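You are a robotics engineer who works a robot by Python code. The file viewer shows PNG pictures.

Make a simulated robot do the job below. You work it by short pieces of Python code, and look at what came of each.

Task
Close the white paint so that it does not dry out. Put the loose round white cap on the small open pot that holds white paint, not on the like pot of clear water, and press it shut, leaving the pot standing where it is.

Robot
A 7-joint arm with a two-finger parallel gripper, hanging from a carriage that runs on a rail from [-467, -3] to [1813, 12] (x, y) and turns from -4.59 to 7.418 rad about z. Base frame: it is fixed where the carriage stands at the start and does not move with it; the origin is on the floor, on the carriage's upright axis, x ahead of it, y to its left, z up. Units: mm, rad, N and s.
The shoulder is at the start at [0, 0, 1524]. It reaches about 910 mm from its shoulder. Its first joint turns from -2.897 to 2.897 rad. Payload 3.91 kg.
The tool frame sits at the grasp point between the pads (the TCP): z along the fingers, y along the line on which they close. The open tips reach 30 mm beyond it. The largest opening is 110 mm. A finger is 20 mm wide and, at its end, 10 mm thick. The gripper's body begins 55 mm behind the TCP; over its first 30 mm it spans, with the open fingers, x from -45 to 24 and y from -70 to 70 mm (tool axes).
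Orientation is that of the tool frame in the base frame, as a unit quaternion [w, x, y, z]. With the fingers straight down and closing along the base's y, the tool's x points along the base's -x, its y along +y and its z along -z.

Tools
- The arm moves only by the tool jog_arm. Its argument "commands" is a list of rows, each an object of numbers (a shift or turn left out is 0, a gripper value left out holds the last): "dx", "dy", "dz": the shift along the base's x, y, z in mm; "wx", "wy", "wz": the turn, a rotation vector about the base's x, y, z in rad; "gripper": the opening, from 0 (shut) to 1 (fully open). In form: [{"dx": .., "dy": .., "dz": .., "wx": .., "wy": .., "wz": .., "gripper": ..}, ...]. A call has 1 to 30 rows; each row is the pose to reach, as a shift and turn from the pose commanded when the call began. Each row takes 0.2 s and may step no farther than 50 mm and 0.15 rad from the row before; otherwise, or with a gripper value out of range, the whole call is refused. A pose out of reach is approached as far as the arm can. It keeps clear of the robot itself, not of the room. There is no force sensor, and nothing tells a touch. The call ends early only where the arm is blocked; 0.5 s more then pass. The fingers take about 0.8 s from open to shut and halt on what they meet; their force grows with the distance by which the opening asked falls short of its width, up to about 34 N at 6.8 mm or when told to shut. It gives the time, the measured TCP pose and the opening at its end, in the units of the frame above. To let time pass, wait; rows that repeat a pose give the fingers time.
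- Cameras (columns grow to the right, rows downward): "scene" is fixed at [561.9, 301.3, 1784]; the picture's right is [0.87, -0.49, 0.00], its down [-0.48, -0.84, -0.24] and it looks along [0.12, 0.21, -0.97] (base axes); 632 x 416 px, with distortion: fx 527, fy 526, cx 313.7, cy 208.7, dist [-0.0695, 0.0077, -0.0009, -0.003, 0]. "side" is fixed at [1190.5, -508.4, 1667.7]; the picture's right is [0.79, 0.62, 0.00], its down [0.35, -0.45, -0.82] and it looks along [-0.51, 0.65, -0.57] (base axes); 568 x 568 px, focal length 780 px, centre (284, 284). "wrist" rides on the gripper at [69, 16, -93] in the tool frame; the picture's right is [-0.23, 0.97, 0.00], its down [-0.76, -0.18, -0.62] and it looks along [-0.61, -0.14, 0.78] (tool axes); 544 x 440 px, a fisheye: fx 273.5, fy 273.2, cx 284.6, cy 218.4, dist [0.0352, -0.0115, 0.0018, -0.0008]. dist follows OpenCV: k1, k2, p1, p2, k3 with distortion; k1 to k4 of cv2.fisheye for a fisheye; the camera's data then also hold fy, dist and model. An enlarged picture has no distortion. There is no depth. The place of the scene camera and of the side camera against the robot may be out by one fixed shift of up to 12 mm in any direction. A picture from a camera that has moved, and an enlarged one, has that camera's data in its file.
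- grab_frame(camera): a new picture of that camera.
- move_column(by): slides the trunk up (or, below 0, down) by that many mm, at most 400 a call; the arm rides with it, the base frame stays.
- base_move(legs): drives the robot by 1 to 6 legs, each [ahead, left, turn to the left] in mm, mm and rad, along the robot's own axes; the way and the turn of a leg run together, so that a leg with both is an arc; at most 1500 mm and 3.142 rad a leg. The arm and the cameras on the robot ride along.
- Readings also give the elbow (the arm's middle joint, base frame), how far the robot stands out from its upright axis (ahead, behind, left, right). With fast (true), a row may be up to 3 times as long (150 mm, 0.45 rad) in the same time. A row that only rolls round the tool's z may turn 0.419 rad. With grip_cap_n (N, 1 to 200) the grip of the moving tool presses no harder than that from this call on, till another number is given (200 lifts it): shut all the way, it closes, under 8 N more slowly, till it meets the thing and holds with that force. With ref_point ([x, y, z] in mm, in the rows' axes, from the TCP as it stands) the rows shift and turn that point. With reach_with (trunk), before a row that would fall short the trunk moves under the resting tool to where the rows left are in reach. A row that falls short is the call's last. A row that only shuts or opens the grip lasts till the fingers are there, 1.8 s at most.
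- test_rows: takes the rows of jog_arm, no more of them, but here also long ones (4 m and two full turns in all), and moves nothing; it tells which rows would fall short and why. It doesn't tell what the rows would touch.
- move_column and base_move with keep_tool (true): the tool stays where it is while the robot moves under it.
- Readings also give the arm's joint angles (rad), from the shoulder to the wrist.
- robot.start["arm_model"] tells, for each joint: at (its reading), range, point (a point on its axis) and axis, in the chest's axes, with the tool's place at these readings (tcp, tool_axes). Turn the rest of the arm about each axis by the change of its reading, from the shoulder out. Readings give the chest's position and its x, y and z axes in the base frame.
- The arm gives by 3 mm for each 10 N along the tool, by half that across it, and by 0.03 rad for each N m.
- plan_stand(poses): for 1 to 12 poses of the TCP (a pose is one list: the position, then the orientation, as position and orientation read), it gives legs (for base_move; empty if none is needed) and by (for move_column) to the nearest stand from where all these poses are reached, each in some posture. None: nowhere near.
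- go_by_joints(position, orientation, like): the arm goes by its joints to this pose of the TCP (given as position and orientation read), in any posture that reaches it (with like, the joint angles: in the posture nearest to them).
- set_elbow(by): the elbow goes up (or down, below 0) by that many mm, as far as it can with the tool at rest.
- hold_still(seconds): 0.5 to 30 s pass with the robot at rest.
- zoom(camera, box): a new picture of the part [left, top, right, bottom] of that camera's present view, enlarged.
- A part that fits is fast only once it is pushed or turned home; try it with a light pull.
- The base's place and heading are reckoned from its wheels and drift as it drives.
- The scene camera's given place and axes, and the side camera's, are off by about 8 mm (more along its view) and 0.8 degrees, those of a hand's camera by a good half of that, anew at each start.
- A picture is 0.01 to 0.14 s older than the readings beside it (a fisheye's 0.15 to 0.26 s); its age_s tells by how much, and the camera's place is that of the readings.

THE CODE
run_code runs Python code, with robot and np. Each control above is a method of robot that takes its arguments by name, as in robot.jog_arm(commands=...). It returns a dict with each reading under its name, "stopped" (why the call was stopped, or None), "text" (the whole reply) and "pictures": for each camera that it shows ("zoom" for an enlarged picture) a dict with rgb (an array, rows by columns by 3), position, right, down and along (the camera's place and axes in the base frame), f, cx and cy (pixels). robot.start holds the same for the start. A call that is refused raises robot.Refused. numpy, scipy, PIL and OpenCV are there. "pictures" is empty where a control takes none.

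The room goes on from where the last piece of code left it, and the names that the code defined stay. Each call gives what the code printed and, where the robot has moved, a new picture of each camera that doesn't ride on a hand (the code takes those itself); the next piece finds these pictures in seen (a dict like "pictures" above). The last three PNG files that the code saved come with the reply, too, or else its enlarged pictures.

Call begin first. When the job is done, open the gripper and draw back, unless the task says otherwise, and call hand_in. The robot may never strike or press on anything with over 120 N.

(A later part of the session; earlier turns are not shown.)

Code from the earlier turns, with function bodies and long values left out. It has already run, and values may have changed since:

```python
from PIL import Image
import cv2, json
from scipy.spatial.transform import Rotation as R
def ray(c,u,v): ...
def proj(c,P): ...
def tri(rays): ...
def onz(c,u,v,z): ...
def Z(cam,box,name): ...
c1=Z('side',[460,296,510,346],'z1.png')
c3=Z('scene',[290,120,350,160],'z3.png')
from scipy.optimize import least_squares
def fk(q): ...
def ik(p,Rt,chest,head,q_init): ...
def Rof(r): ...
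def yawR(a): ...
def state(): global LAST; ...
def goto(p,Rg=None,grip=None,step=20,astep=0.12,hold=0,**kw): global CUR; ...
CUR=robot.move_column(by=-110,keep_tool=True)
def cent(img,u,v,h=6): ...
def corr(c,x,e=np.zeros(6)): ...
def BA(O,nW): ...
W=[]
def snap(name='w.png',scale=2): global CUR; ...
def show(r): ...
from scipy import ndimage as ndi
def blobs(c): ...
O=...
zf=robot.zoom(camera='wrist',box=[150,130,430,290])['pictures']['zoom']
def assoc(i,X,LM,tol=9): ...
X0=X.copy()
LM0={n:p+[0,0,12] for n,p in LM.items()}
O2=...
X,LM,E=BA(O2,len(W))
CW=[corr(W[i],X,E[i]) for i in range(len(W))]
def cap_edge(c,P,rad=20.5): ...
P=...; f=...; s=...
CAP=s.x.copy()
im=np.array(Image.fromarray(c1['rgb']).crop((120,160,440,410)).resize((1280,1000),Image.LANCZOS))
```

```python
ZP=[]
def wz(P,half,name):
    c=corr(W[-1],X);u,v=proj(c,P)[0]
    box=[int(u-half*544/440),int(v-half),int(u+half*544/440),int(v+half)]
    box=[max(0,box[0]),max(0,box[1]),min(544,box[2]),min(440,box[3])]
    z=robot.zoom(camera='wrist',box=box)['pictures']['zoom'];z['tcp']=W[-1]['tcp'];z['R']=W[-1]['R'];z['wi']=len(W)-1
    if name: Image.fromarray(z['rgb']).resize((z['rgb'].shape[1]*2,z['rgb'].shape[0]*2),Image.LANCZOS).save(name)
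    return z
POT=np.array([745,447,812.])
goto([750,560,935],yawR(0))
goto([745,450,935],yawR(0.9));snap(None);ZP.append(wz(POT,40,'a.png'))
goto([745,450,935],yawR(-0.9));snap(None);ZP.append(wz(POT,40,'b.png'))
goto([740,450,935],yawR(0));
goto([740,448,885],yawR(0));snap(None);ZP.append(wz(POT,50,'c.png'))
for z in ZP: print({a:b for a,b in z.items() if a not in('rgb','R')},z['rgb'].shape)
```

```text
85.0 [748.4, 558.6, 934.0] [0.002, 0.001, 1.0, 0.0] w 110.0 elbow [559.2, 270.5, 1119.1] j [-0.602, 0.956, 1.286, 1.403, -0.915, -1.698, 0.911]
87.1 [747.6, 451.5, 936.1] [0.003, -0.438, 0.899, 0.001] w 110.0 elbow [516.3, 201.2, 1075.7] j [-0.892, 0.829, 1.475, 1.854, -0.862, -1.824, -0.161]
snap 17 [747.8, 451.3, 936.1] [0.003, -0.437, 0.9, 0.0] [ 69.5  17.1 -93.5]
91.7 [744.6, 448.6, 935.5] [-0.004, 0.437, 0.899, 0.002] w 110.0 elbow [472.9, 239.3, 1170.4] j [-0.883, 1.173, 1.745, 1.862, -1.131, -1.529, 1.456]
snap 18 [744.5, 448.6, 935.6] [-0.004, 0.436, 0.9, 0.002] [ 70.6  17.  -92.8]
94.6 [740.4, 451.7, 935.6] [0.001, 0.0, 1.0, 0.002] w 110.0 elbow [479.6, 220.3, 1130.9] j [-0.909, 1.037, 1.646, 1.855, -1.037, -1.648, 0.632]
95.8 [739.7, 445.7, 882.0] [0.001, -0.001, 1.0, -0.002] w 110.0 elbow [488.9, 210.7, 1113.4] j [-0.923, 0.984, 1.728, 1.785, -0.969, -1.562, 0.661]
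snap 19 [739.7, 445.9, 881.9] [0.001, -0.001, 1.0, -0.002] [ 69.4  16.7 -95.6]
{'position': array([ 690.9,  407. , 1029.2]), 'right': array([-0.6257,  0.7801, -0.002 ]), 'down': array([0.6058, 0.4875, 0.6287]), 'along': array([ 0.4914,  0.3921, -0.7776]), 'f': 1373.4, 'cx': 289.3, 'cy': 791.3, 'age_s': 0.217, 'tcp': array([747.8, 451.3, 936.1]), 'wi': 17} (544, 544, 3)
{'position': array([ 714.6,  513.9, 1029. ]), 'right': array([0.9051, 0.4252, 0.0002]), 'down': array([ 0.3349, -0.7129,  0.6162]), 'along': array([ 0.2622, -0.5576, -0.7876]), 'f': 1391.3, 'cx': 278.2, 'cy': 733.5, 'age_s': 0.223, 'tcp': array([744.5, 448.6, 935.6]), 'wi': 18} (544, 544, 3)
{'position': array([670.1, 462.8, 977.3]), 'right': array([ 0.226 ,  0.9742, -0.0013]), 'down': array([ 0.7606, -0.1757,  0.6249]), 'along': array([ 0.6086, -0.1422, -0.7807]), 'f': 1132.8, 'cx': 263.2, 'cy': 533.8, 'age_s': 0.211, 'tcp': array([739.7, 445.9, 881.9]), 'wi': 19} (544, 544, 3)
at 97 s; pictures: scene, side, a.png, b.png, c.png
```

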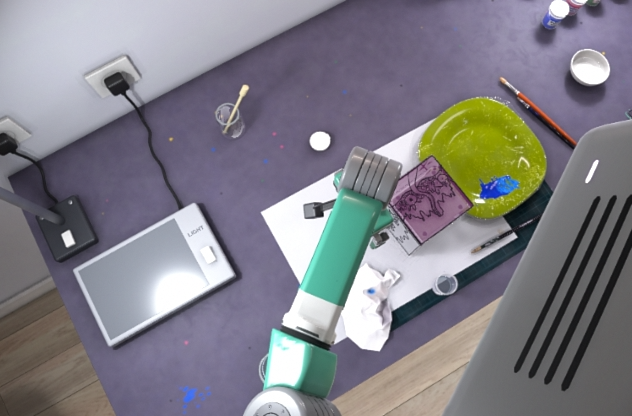

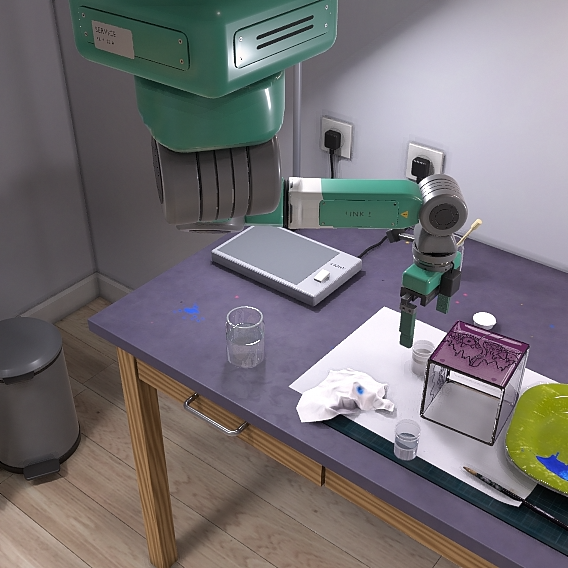

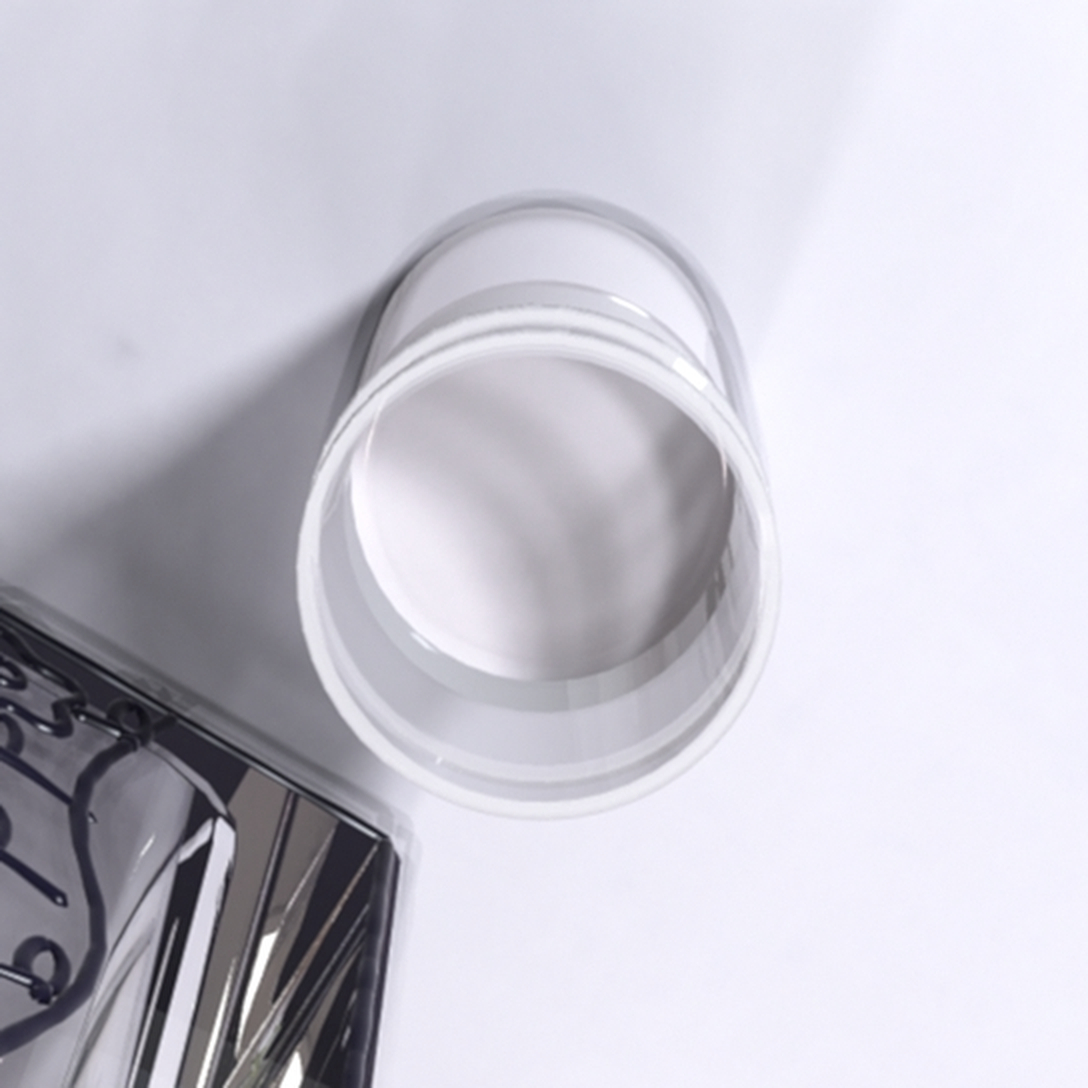

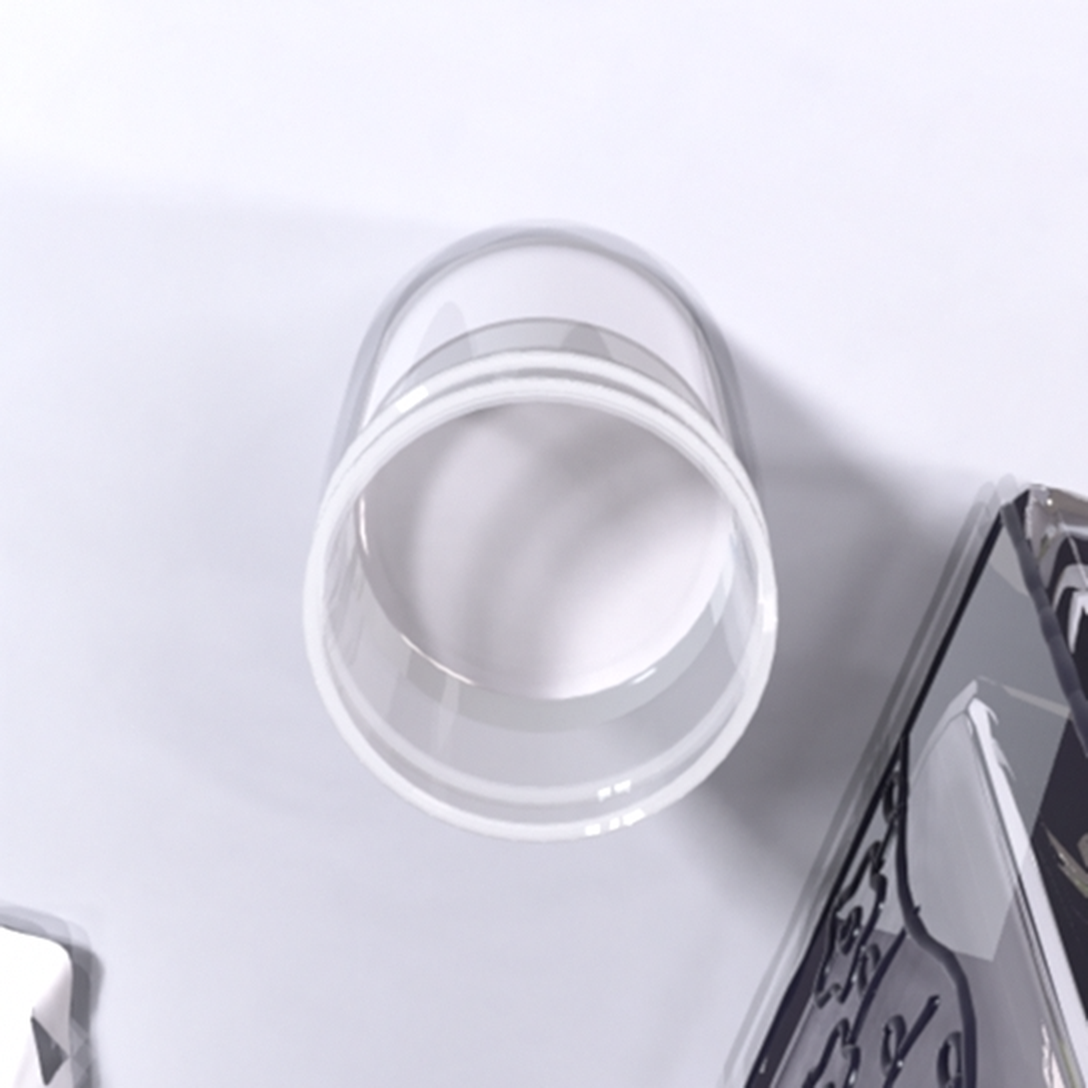

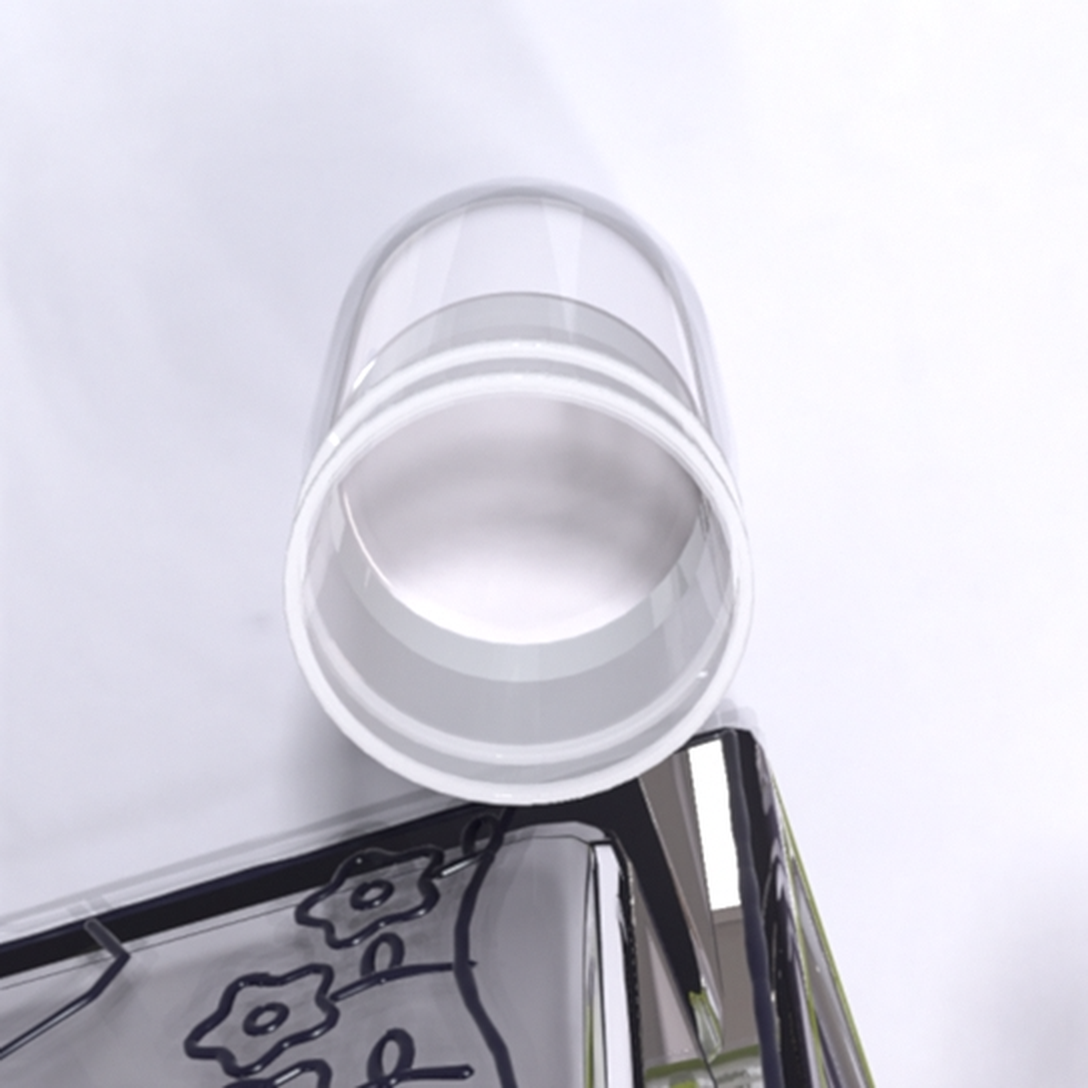

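```python
pp=[[(297,580),(781,575),(540,820),(540,331),(350,727),(715,748)],[(303,615),(778,615),(540,843),(540,376),(700,783),(360,767)],[(284,590),(753,590),(520,806),(520,372),(340,730),(690,742)]]
CZ=[corr(z,X) for z in ZP]
rs=[ray(c,u/2-.25,v/2-.25) for c,p in zip(CZ,pp) for u,v in p]
OO=np.array([o for o,d in rs]);DD=np.array([d for o,d in rs])
s=least_squares(f,[745,447,812,20]);print(s.x.round(2),s.fun.round(2));RIM=s.x.copy()
def circ(c,P,r,n=90):
    a=np.linspace(0,2*np.pi,n);return proj(c,np.array(P)+r*np.stack([np.cos(a),np.sin(a),0*a],1))
def overlay(c,circs,name,sc=2):
    im=np.array(Image.fromarray(c['rgb']).resize((c['rgb'].shape[1]*sc,c['rgb'].shape[0]*sc),Image.LANCZOS))
    for (P,r,col) in circs:
        for u,v in circ(c,P,r): cv2.circle(im,(int(round((u+.5)*sc-.5)),int(round((v+.5)*sc-.5))),2,col,-1)
    Image.fromarray(im).save(name)
for c,p in zip(CZ,pp):
    q=np.array([onz(c,u/2-.25,v/2-.25,RIM[2]) for u,v in p])
    s2=least_squares(lambda x:np.hypot(q[:,0]-x[0],q[:,1]-x[1])-x[2],[745,447,20]);print(s2.x.round(2))
c=CZ[2]
print('inner',[np.linalg.norm(onz(c,u/2,v/2,RIM[2])[:2]-RIM[:2]).round(2) for u,v in [(304,590),(733,590),(520,784),(520,392)]])
overlay(c,[(RIM[:3],RIM[3],(255,0,0)),([RIM[0],RIM[1],760],18.5,(0,160,0))],'a.png')
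```

```text
[744.91 445.05 816.85  19.68] [-0.44  0.19  0.12 -0.18 -0.21  0.42 -0.63  0.34  0.23 -0.18  0.41  0.07  0.28 -0.58 -0.2   0.53  0.13 -0.3 ]
[744.84 445.44  19.63]
[745.38 444.98  19.67]
[744.53 444.76  19.71]
inner [np.float64(18.26), np.float64(17.49), np.float64(17.25), np.float64(18.56)]
at 97 s; pictures: a.png
```

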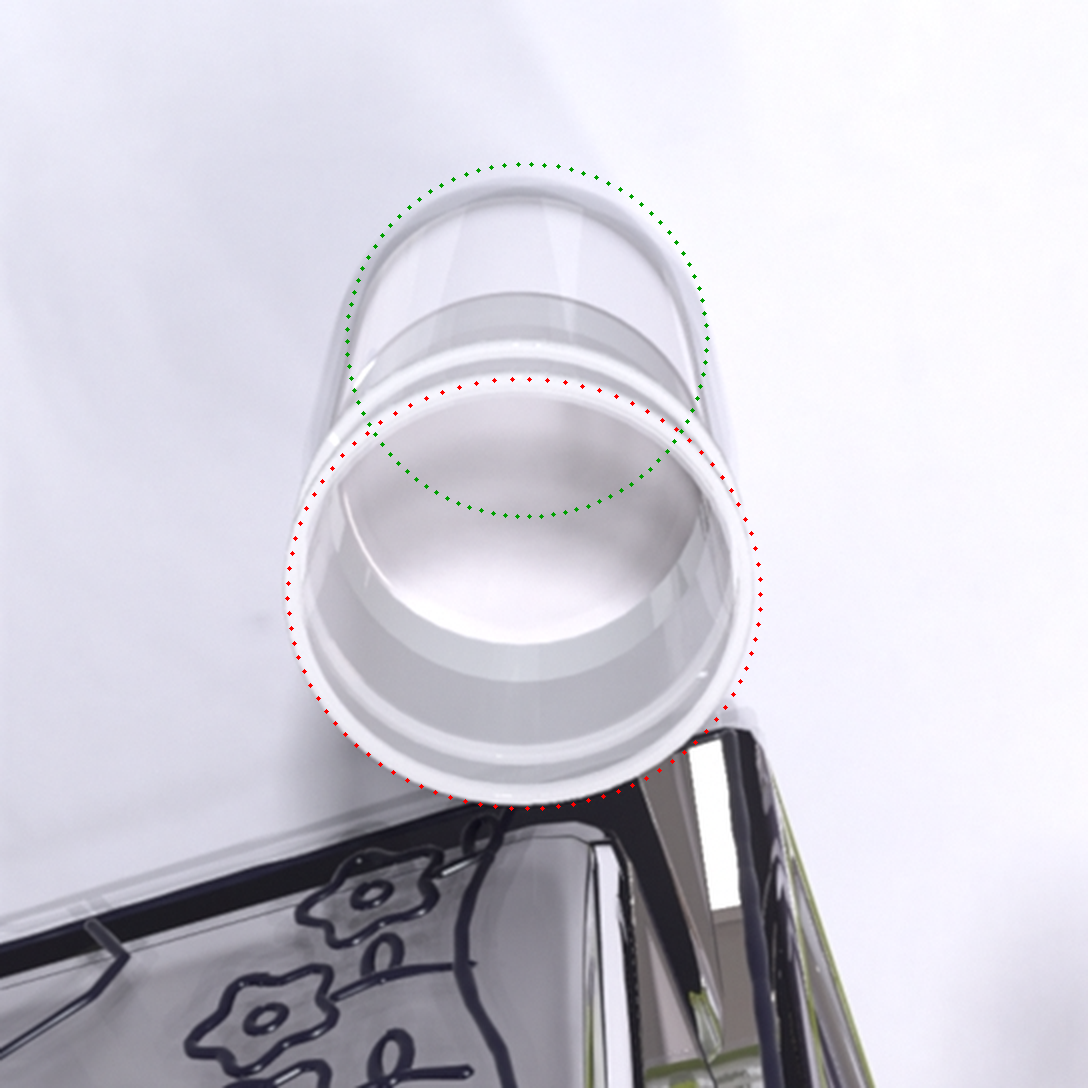

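```python
goto([738,450,920],yawR(0))
goto([750,580,900],yawR(0))
CUR=robot.move_column(by=-60,keep_tool=True);show(CUR);print(CUR['chest position'])
goto([769,635,850],yawR(0),grip=0.55)
goto([769,635,822],yawR(0),step=10)
snap('w.png');zc=wz(CAP[:3],65,'a.png')
```

```text
97.3 [738.5, 450.2, 921.6] [0.001, -0.001, 1.0, -0.001] w 110.0 elbow [479.7, 218.2, 1123.4] j [-0.918, 1.023, 1.665, 1.836, -1.019, -1.628, 0.646]
99.2 [748.0, 581.3, 899.5] [0.0, 0.0, 1.0, 0.002] w 110.0 elbow [564.4, 291.4, 1152.9] j [-0.559, 1.089, 1.494, 1.234, -1.087, -1.48, 0.897]
100.8 [748.2, 581.5, 899.9] [-0.001, 0.0, 1.0, 0.002] w 110.0 elbow [547.1, 297.9, 1119.4] j [-0.586, 1.168, 1.47, 1.333, -1.152, -1.564, 0.85]
[700.5, 4.4, 1256.3]
102.1 [769.4, 632.9, 849.2] [-0.001, 0.0, 1.0, 0.0] w 60.9 elbow [623.3, 326.3, 1120.5] j [-0.337, 1.161, 1.419, 0.885, -1.157, -1.424, 1.028]
103.1 [768.1, 637.7, 822.9] [-0.001, 0.0, 1.0, 0.002] w 60.9 elbow [640.1, 327.4, 1111.7] j [-0.291, 1.133, 1.412, 0.785, -1.147, -1.368, 1.075]
snap 20 [768.1, 637.6, 822.9] [-0.001, 0.0, 1.0, 0.002] [ 68.   15.5 -93.2]
at 104 s; pictures: scene, side, w.png, a.png
```

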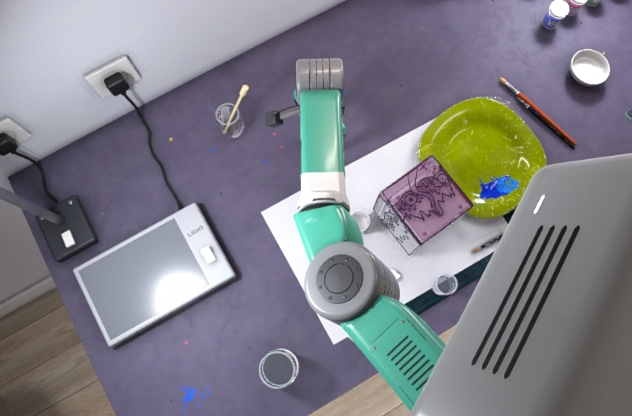

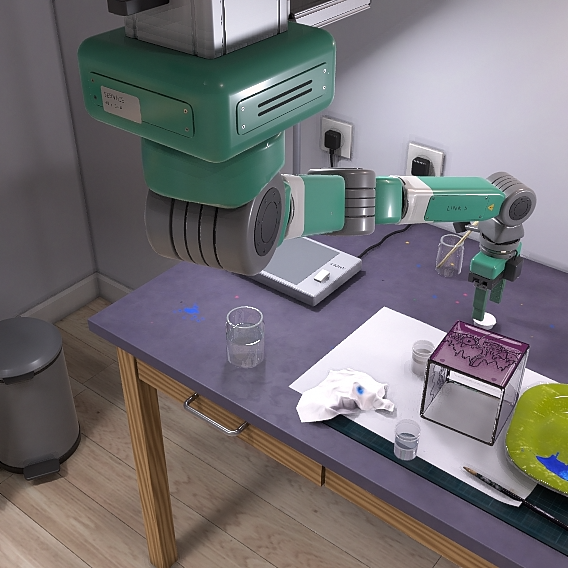

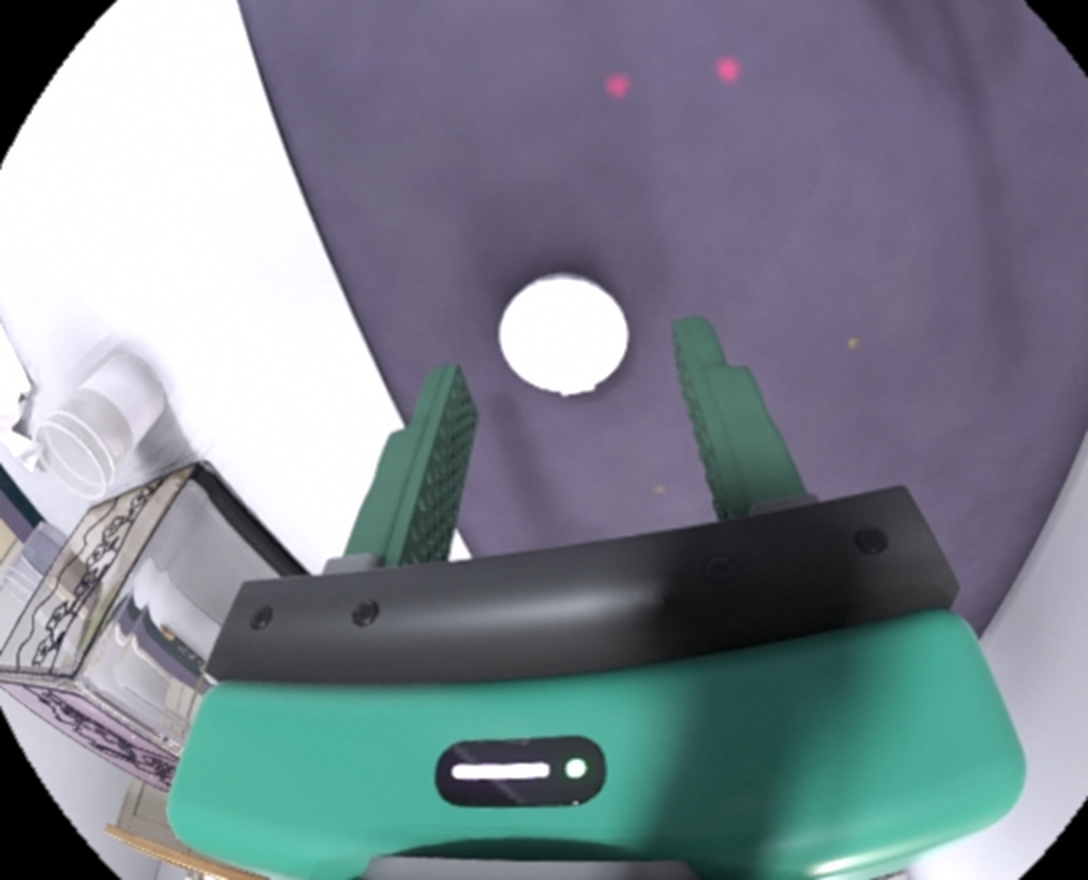

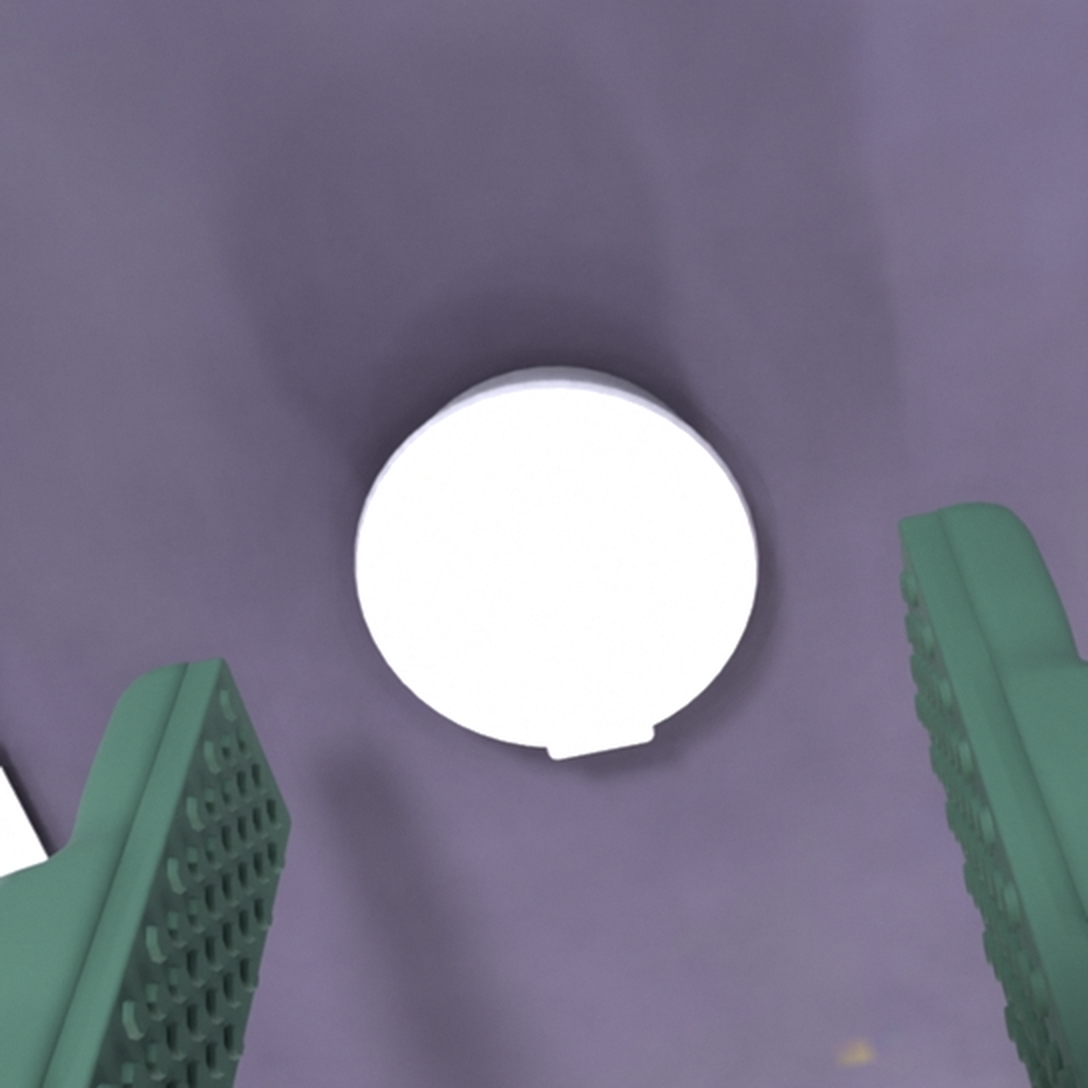

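```python
tp=np.mean([c['R'].inv().apply(c['position']-c['tcp']) for c in W],0)+X[:3]
tR=R.from_matrix([ (c['R'].inv().as_matrix()@np.stack([c['right'],c['down'],c['along']],1)) for c in W]).mean()*R.from_rotvec(X[3:6])
def toolcam(z):
    d=dict(z);M=tR.as_matrix();d.update(position=tp,right=M[:,0],down=M[:,1],along=M[:,2]);return d
print(tp)
def fitc(c,pts,rad=None,z=None,x0=(0,0,40,20)):
    rs=[ray(c,u/2-.25,v/2-.25) for u,v in pts];o=np.array([a for a,b in rs]);d=np.array([b for a,b in rs])
    def full(x): return [x[0],x[1],x[2] if z is None else z,x[3] if rad is None else rad]
    def f(x):
        x=full(x);q=o+d*((x[2]-o[:,2])/d[:,2])[:,None];return np.hypot(q[:,0]-x[0],q[:,1]-x[1])-x[3]
    s=least_squares(f,x0);return np.round(full(s.x),2),np.round(np.abs(s.fun).max(),2)
def white_edge(z,th=245,skip=(55,115)):
    g=z['rgb'].min(2)>th
    lab,n=ndi.label(g);h,w=g.shape
    k=lab[h//2,w//2];m=ndi.binary_fill_holes(lab==k)
    cs,_=cv2.findContours(m.astype(np.uint8),cv2.RETR_EXTERNAL,cv2.CHAIN_APPROX_NONE);p=cs[0][:,0].astype(float)
    ce=p.mean(0);dv=p-ce;a=np.degrees(np.arctan2(dv[:,1],dv[:,0]))
    p=p+0.7*dv/np.linalg.norm(dv,axis=1)[:,None]
    return (p[(a<skip[0])|(a>skip[1])][::6]+.25)*2
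e=white_edge(zc)
print('tool, z fixed',fitc(toolcam(zc),e,z=822.9-772.6))
print('tool, r fixed',fitc(toolcam(zc),e,rad=20.3))
print('base',fitc(corr(zc,X),e,z=772.6,x0=(769,635,772,20)))
c=toolcam(zc)
print('tips pred',(proj(c,[[10,-30.4,30],[-10,-30.4,30],[10,30.4,30]])*2+.5).round().tolist(),'seen (223,657),(291,824),(899,521)')
for u,v,y in [(223,657,-30.4),(291,824,-30.4),(899,521,30.4)]: print(onz(c,u/2-.25,v/2-.25,30).round(2))
```

```text
[  80.65970213   19.24186313 -104.90264222]
tool, z fixed (array([-0.67, -1.56, 50.3 , 20.35]), np.float64(0.19))
tool, r fixed (array([-0.47, -1.52, 49.93, 20.3 ]), np.float64(0.19))
base (array([769.65, 635.22, 772.6 ,  20.24]), np.float64(0.16))
tips pred [[220.0, 648.0], [291.0, 820.0], [885.0, 513.0]] seen (223,657),(291,824),(899,521)
[  9.02 -30.44  30.  ]
[-10.51 -30.53  30.  ]
[ 8.93 31.49 30.  ]
at 104 s; pictures: none, as the robot has not moved
```

```python
def jog(dx=0,dy=0,dz=0,w=(0,0,0),n=1,grip=None,hold=0,**kw):
    global CUR
    rows=[]
    for i in list(range(1,n+1))+[n]*hold:
        s=i/n;row=dict(dx=dx*s,dy=dy*s,dz=dz*s,wx=w[0]*s,wy=w[1]*s,wz=w[2]*s)
        if grip is not None: row['gripper']=grip
        rows.append({k:float(v) for k,v in row.items()})
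    CUR=robot.jog_arm(commands=rows,**kw);show(CUR);return CUR
jog(dy=-2,dz=-25.3,n=6)
snap(None);zc=wz(CAP[:3],65,'a.png')
e=white_edge(zc)
print('tool, r fixed',fitc(toolcam(zc),e,rad=20.3))
zs=Z('side',[455,280,515,340],'b.png')
```

```text
105.6 [768.7, 634.9, 797.6] [-0.001, 0.0, 1.0, 0.002] w 60.9 elbow [651.8, 324.7, 1100.9] j [-0.257, 1.105, 1.405, 0.709, -1.138, -1.321, 1.108]
snap 21 [768.7, 634.8, 797.6] [-0.001, 0.0, 1.0, 0.002] [ 68.7  16.8 -92.7]
tool, r fixed (array([-14.69,   1.05,  46.43,  20.3 ]), np.float64(11.21))
at 106 s; pictures: scene, side, a.png, b.png
```

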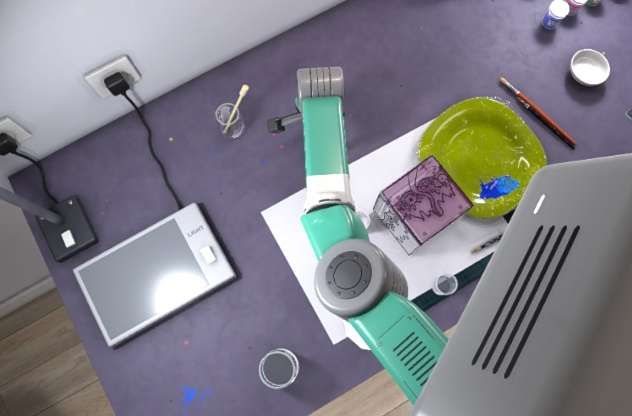

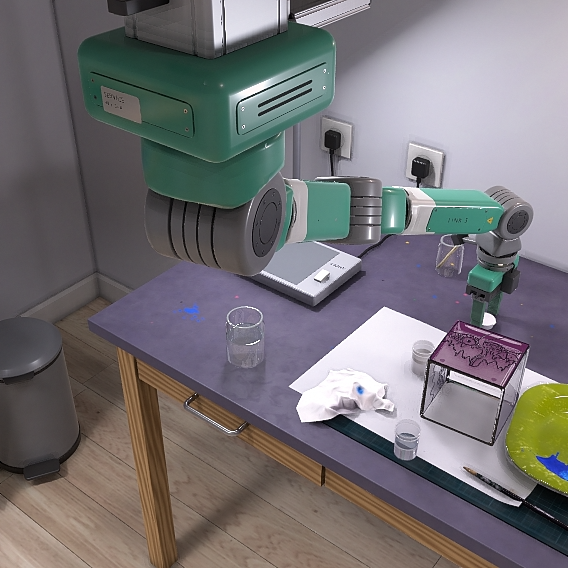

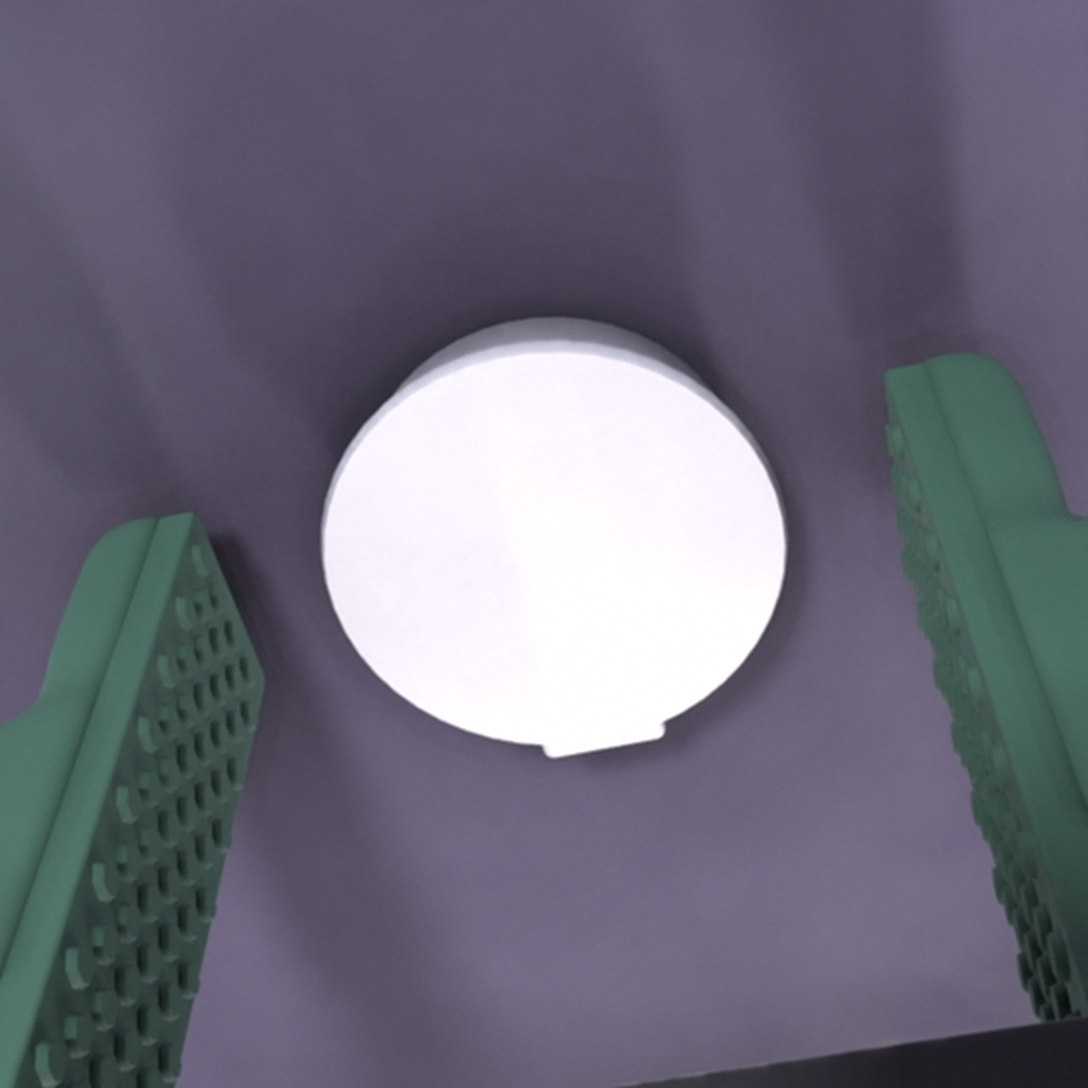

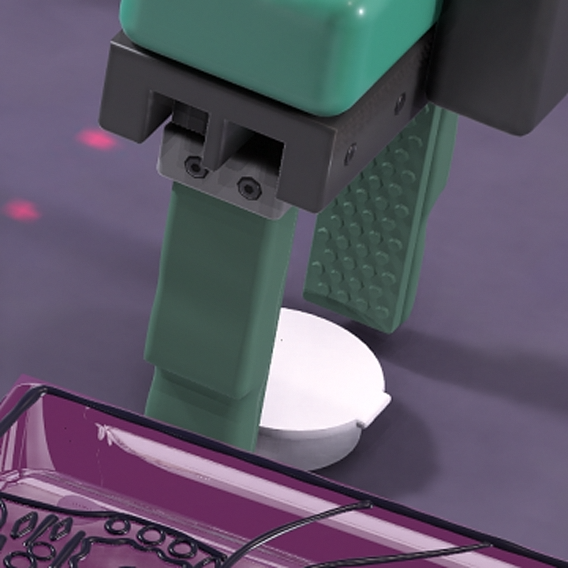

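```python
e=white_edge(zc,th=215)
print('before',fitc(toolcam(zc),e,rad=20.3))
jog(grip=0.43,hold=1,grip_cap_n=18)
jog(grip=0.0,hold=5)
snap(None);zc=wz(CAP[:3],65,'a.png')
print('gripped',fitc(toolcam(zc),white_edge(zc,th=215),rad=20.3))
jog(dz=25,n=6)
snap(None);zc=wz(CAP[:3]+[0,0,25],65,'b.png')
print('lifted',fitc(toolcam(zc),white_edge(zc,th=215),rad=20.3))
zs=Z('side',[455,275,515,335],'c.png')
```

```text
before (array([-0.13,  0.63, 24.47, 20.3 ]), np.float64(0.25))
107.1 [768.9, 634.7, 797.6] [0.002, 0.0, 1.0, 0.0] w 46.9 elbow [652.0, 325.5, 1103.2] j [-0.255, 1.103, 1.4, 0.705, -1.141, -1.321, 1.114]
108.9 [768.6, 634.9, 797.5] [0.003, -0.001, 1.0, 0.0] w 40.3 elbow [652.0, 325.5, 1103.2] j [-0.255, 1.103, 1.4, 0.702, -1.141, -1.321, 1.115]
snap 22 [768.6, 634.9, 797.5] [0.003, -0.001, 1.0, 0.0] [ 68.8  16.3 -94.3]
gripped (array([-3.98, -0.59, 31.25, 20.3 ]), np.float64(4.19))
111.4 [768.5, 634.7, 821.6] [0.003, -0.001, 1.0, 0.0] w 40.3 elbow [640.3, 324.0, 1107.6] j [-0.298, 1.122, 1.395, 0.796, -1.133, -1.377, 1.075]
snap 23 [768.7, 634.6, 821.5] [0.003, -0.001, 1.0, 0.0] [ 68.5  15.8 -93.8]
lifted (array([ 0.24,  0.47, 24.93, 20.3 ]), np.float64(2.01))
at 112 s; pictures: scene, side, a.png, b.png, c.png
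```

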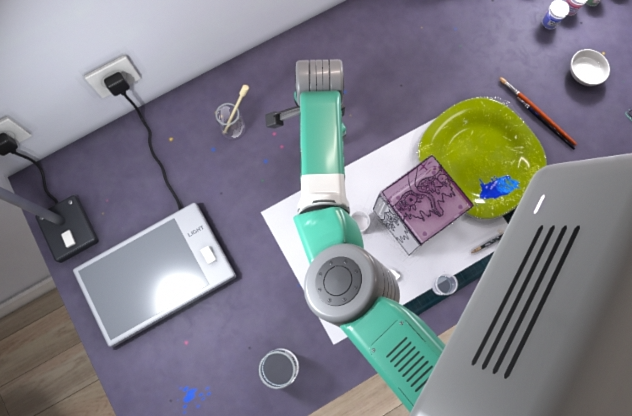

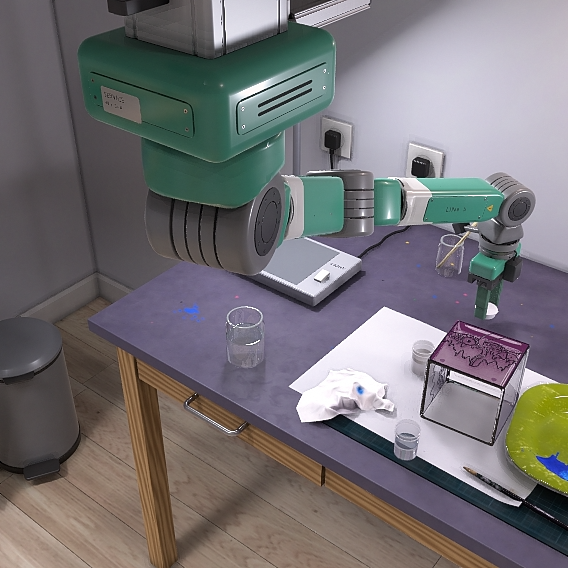

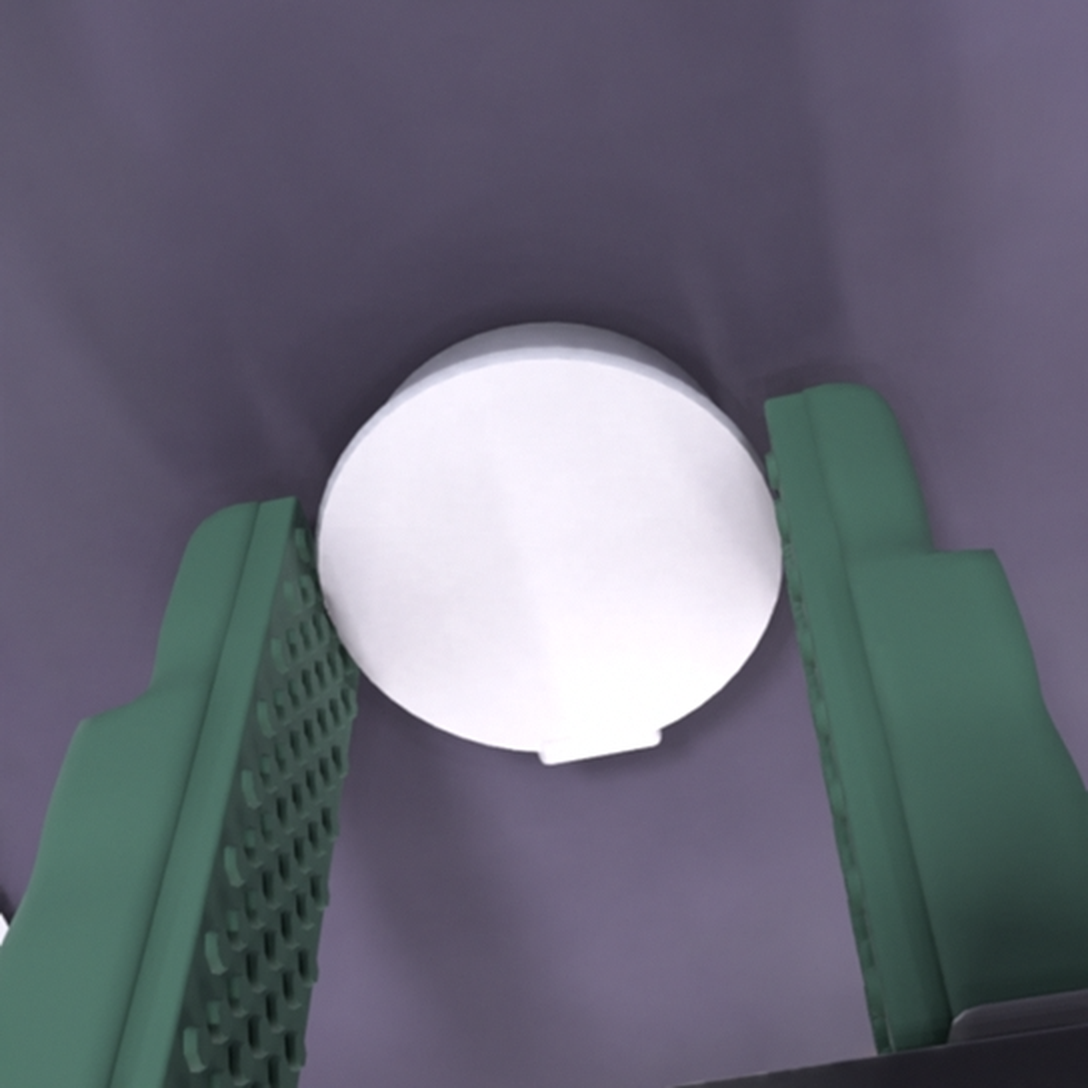

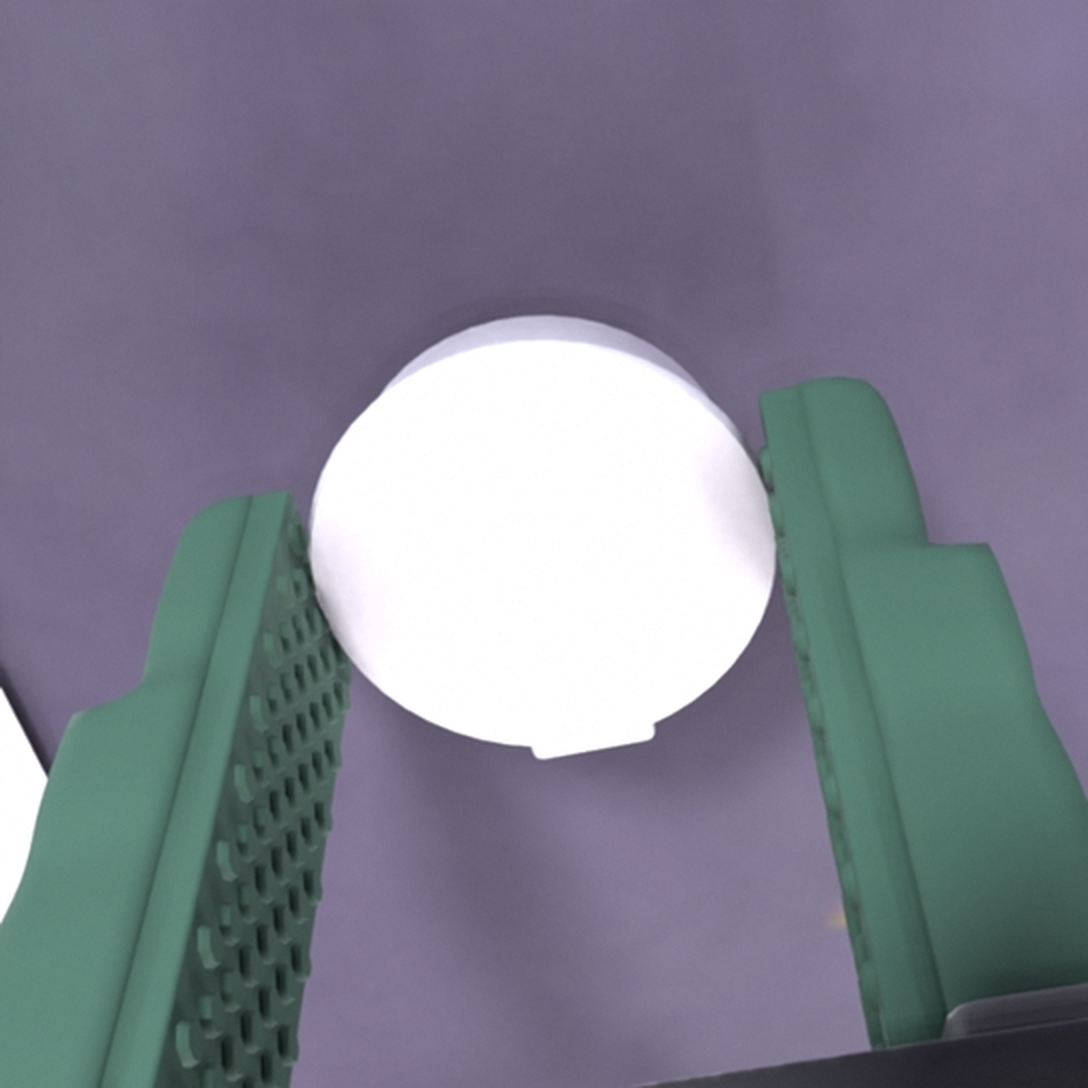

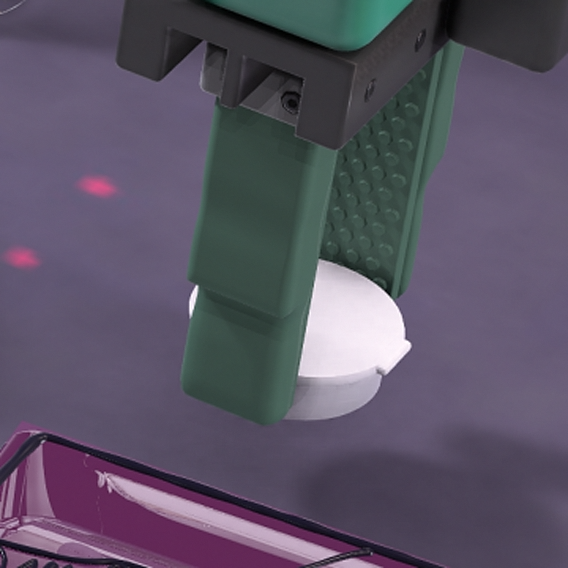

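```python
goto([752,610,905],yawR(0),step=15)
goto([744.8,444.6,905],yawR(0),step=15)
CUR=robot.hold_still(seconds=0.5)
goto([744.8,444.6,884],yawR(0),step=7)
snap('w.png');z=wz(RIM[:3]+[0,0,10],65,'a.png');ZH=[z]
zs=Z('side',[385,305,460,380],'b.png')
```

```text
113.9 [751.8, 609.7, 907.1] [0.001, -0.001, 1.0, -0.001] w 40.3 elbow [570.7, 314.7, 1127.8] j [-0.496, 1.194, 1.415, 1.175, -1.166, -1.566, 0.925]
116.6 [745.1, 442.9, 903.0] [-0.001, 0.004, 1.0, 0.0] w 40.3 elbow [477.6, 225.2, 1084.0] j [-0.901, 1.077, 1.614, 1.911, -1.089, -1.695, 0.592]
118.2 [744.6, 445.6, 885.3] [-0.002, -0.001, 1.0, 0.005] w 40.3 elbow [479.4, 223.5, 1078.8] j [-0.904, 1.054, 1.644, 1.89, -1.047, -1.665, 0.595]
snap 24 [744.5, 445.9, 885.1] [-0.002, -0.001, 1.0, 0.004] [ 67.7  16.6 -93. ]
at 119 s; pictures: scene, side, w.png, a.png, b.png
```

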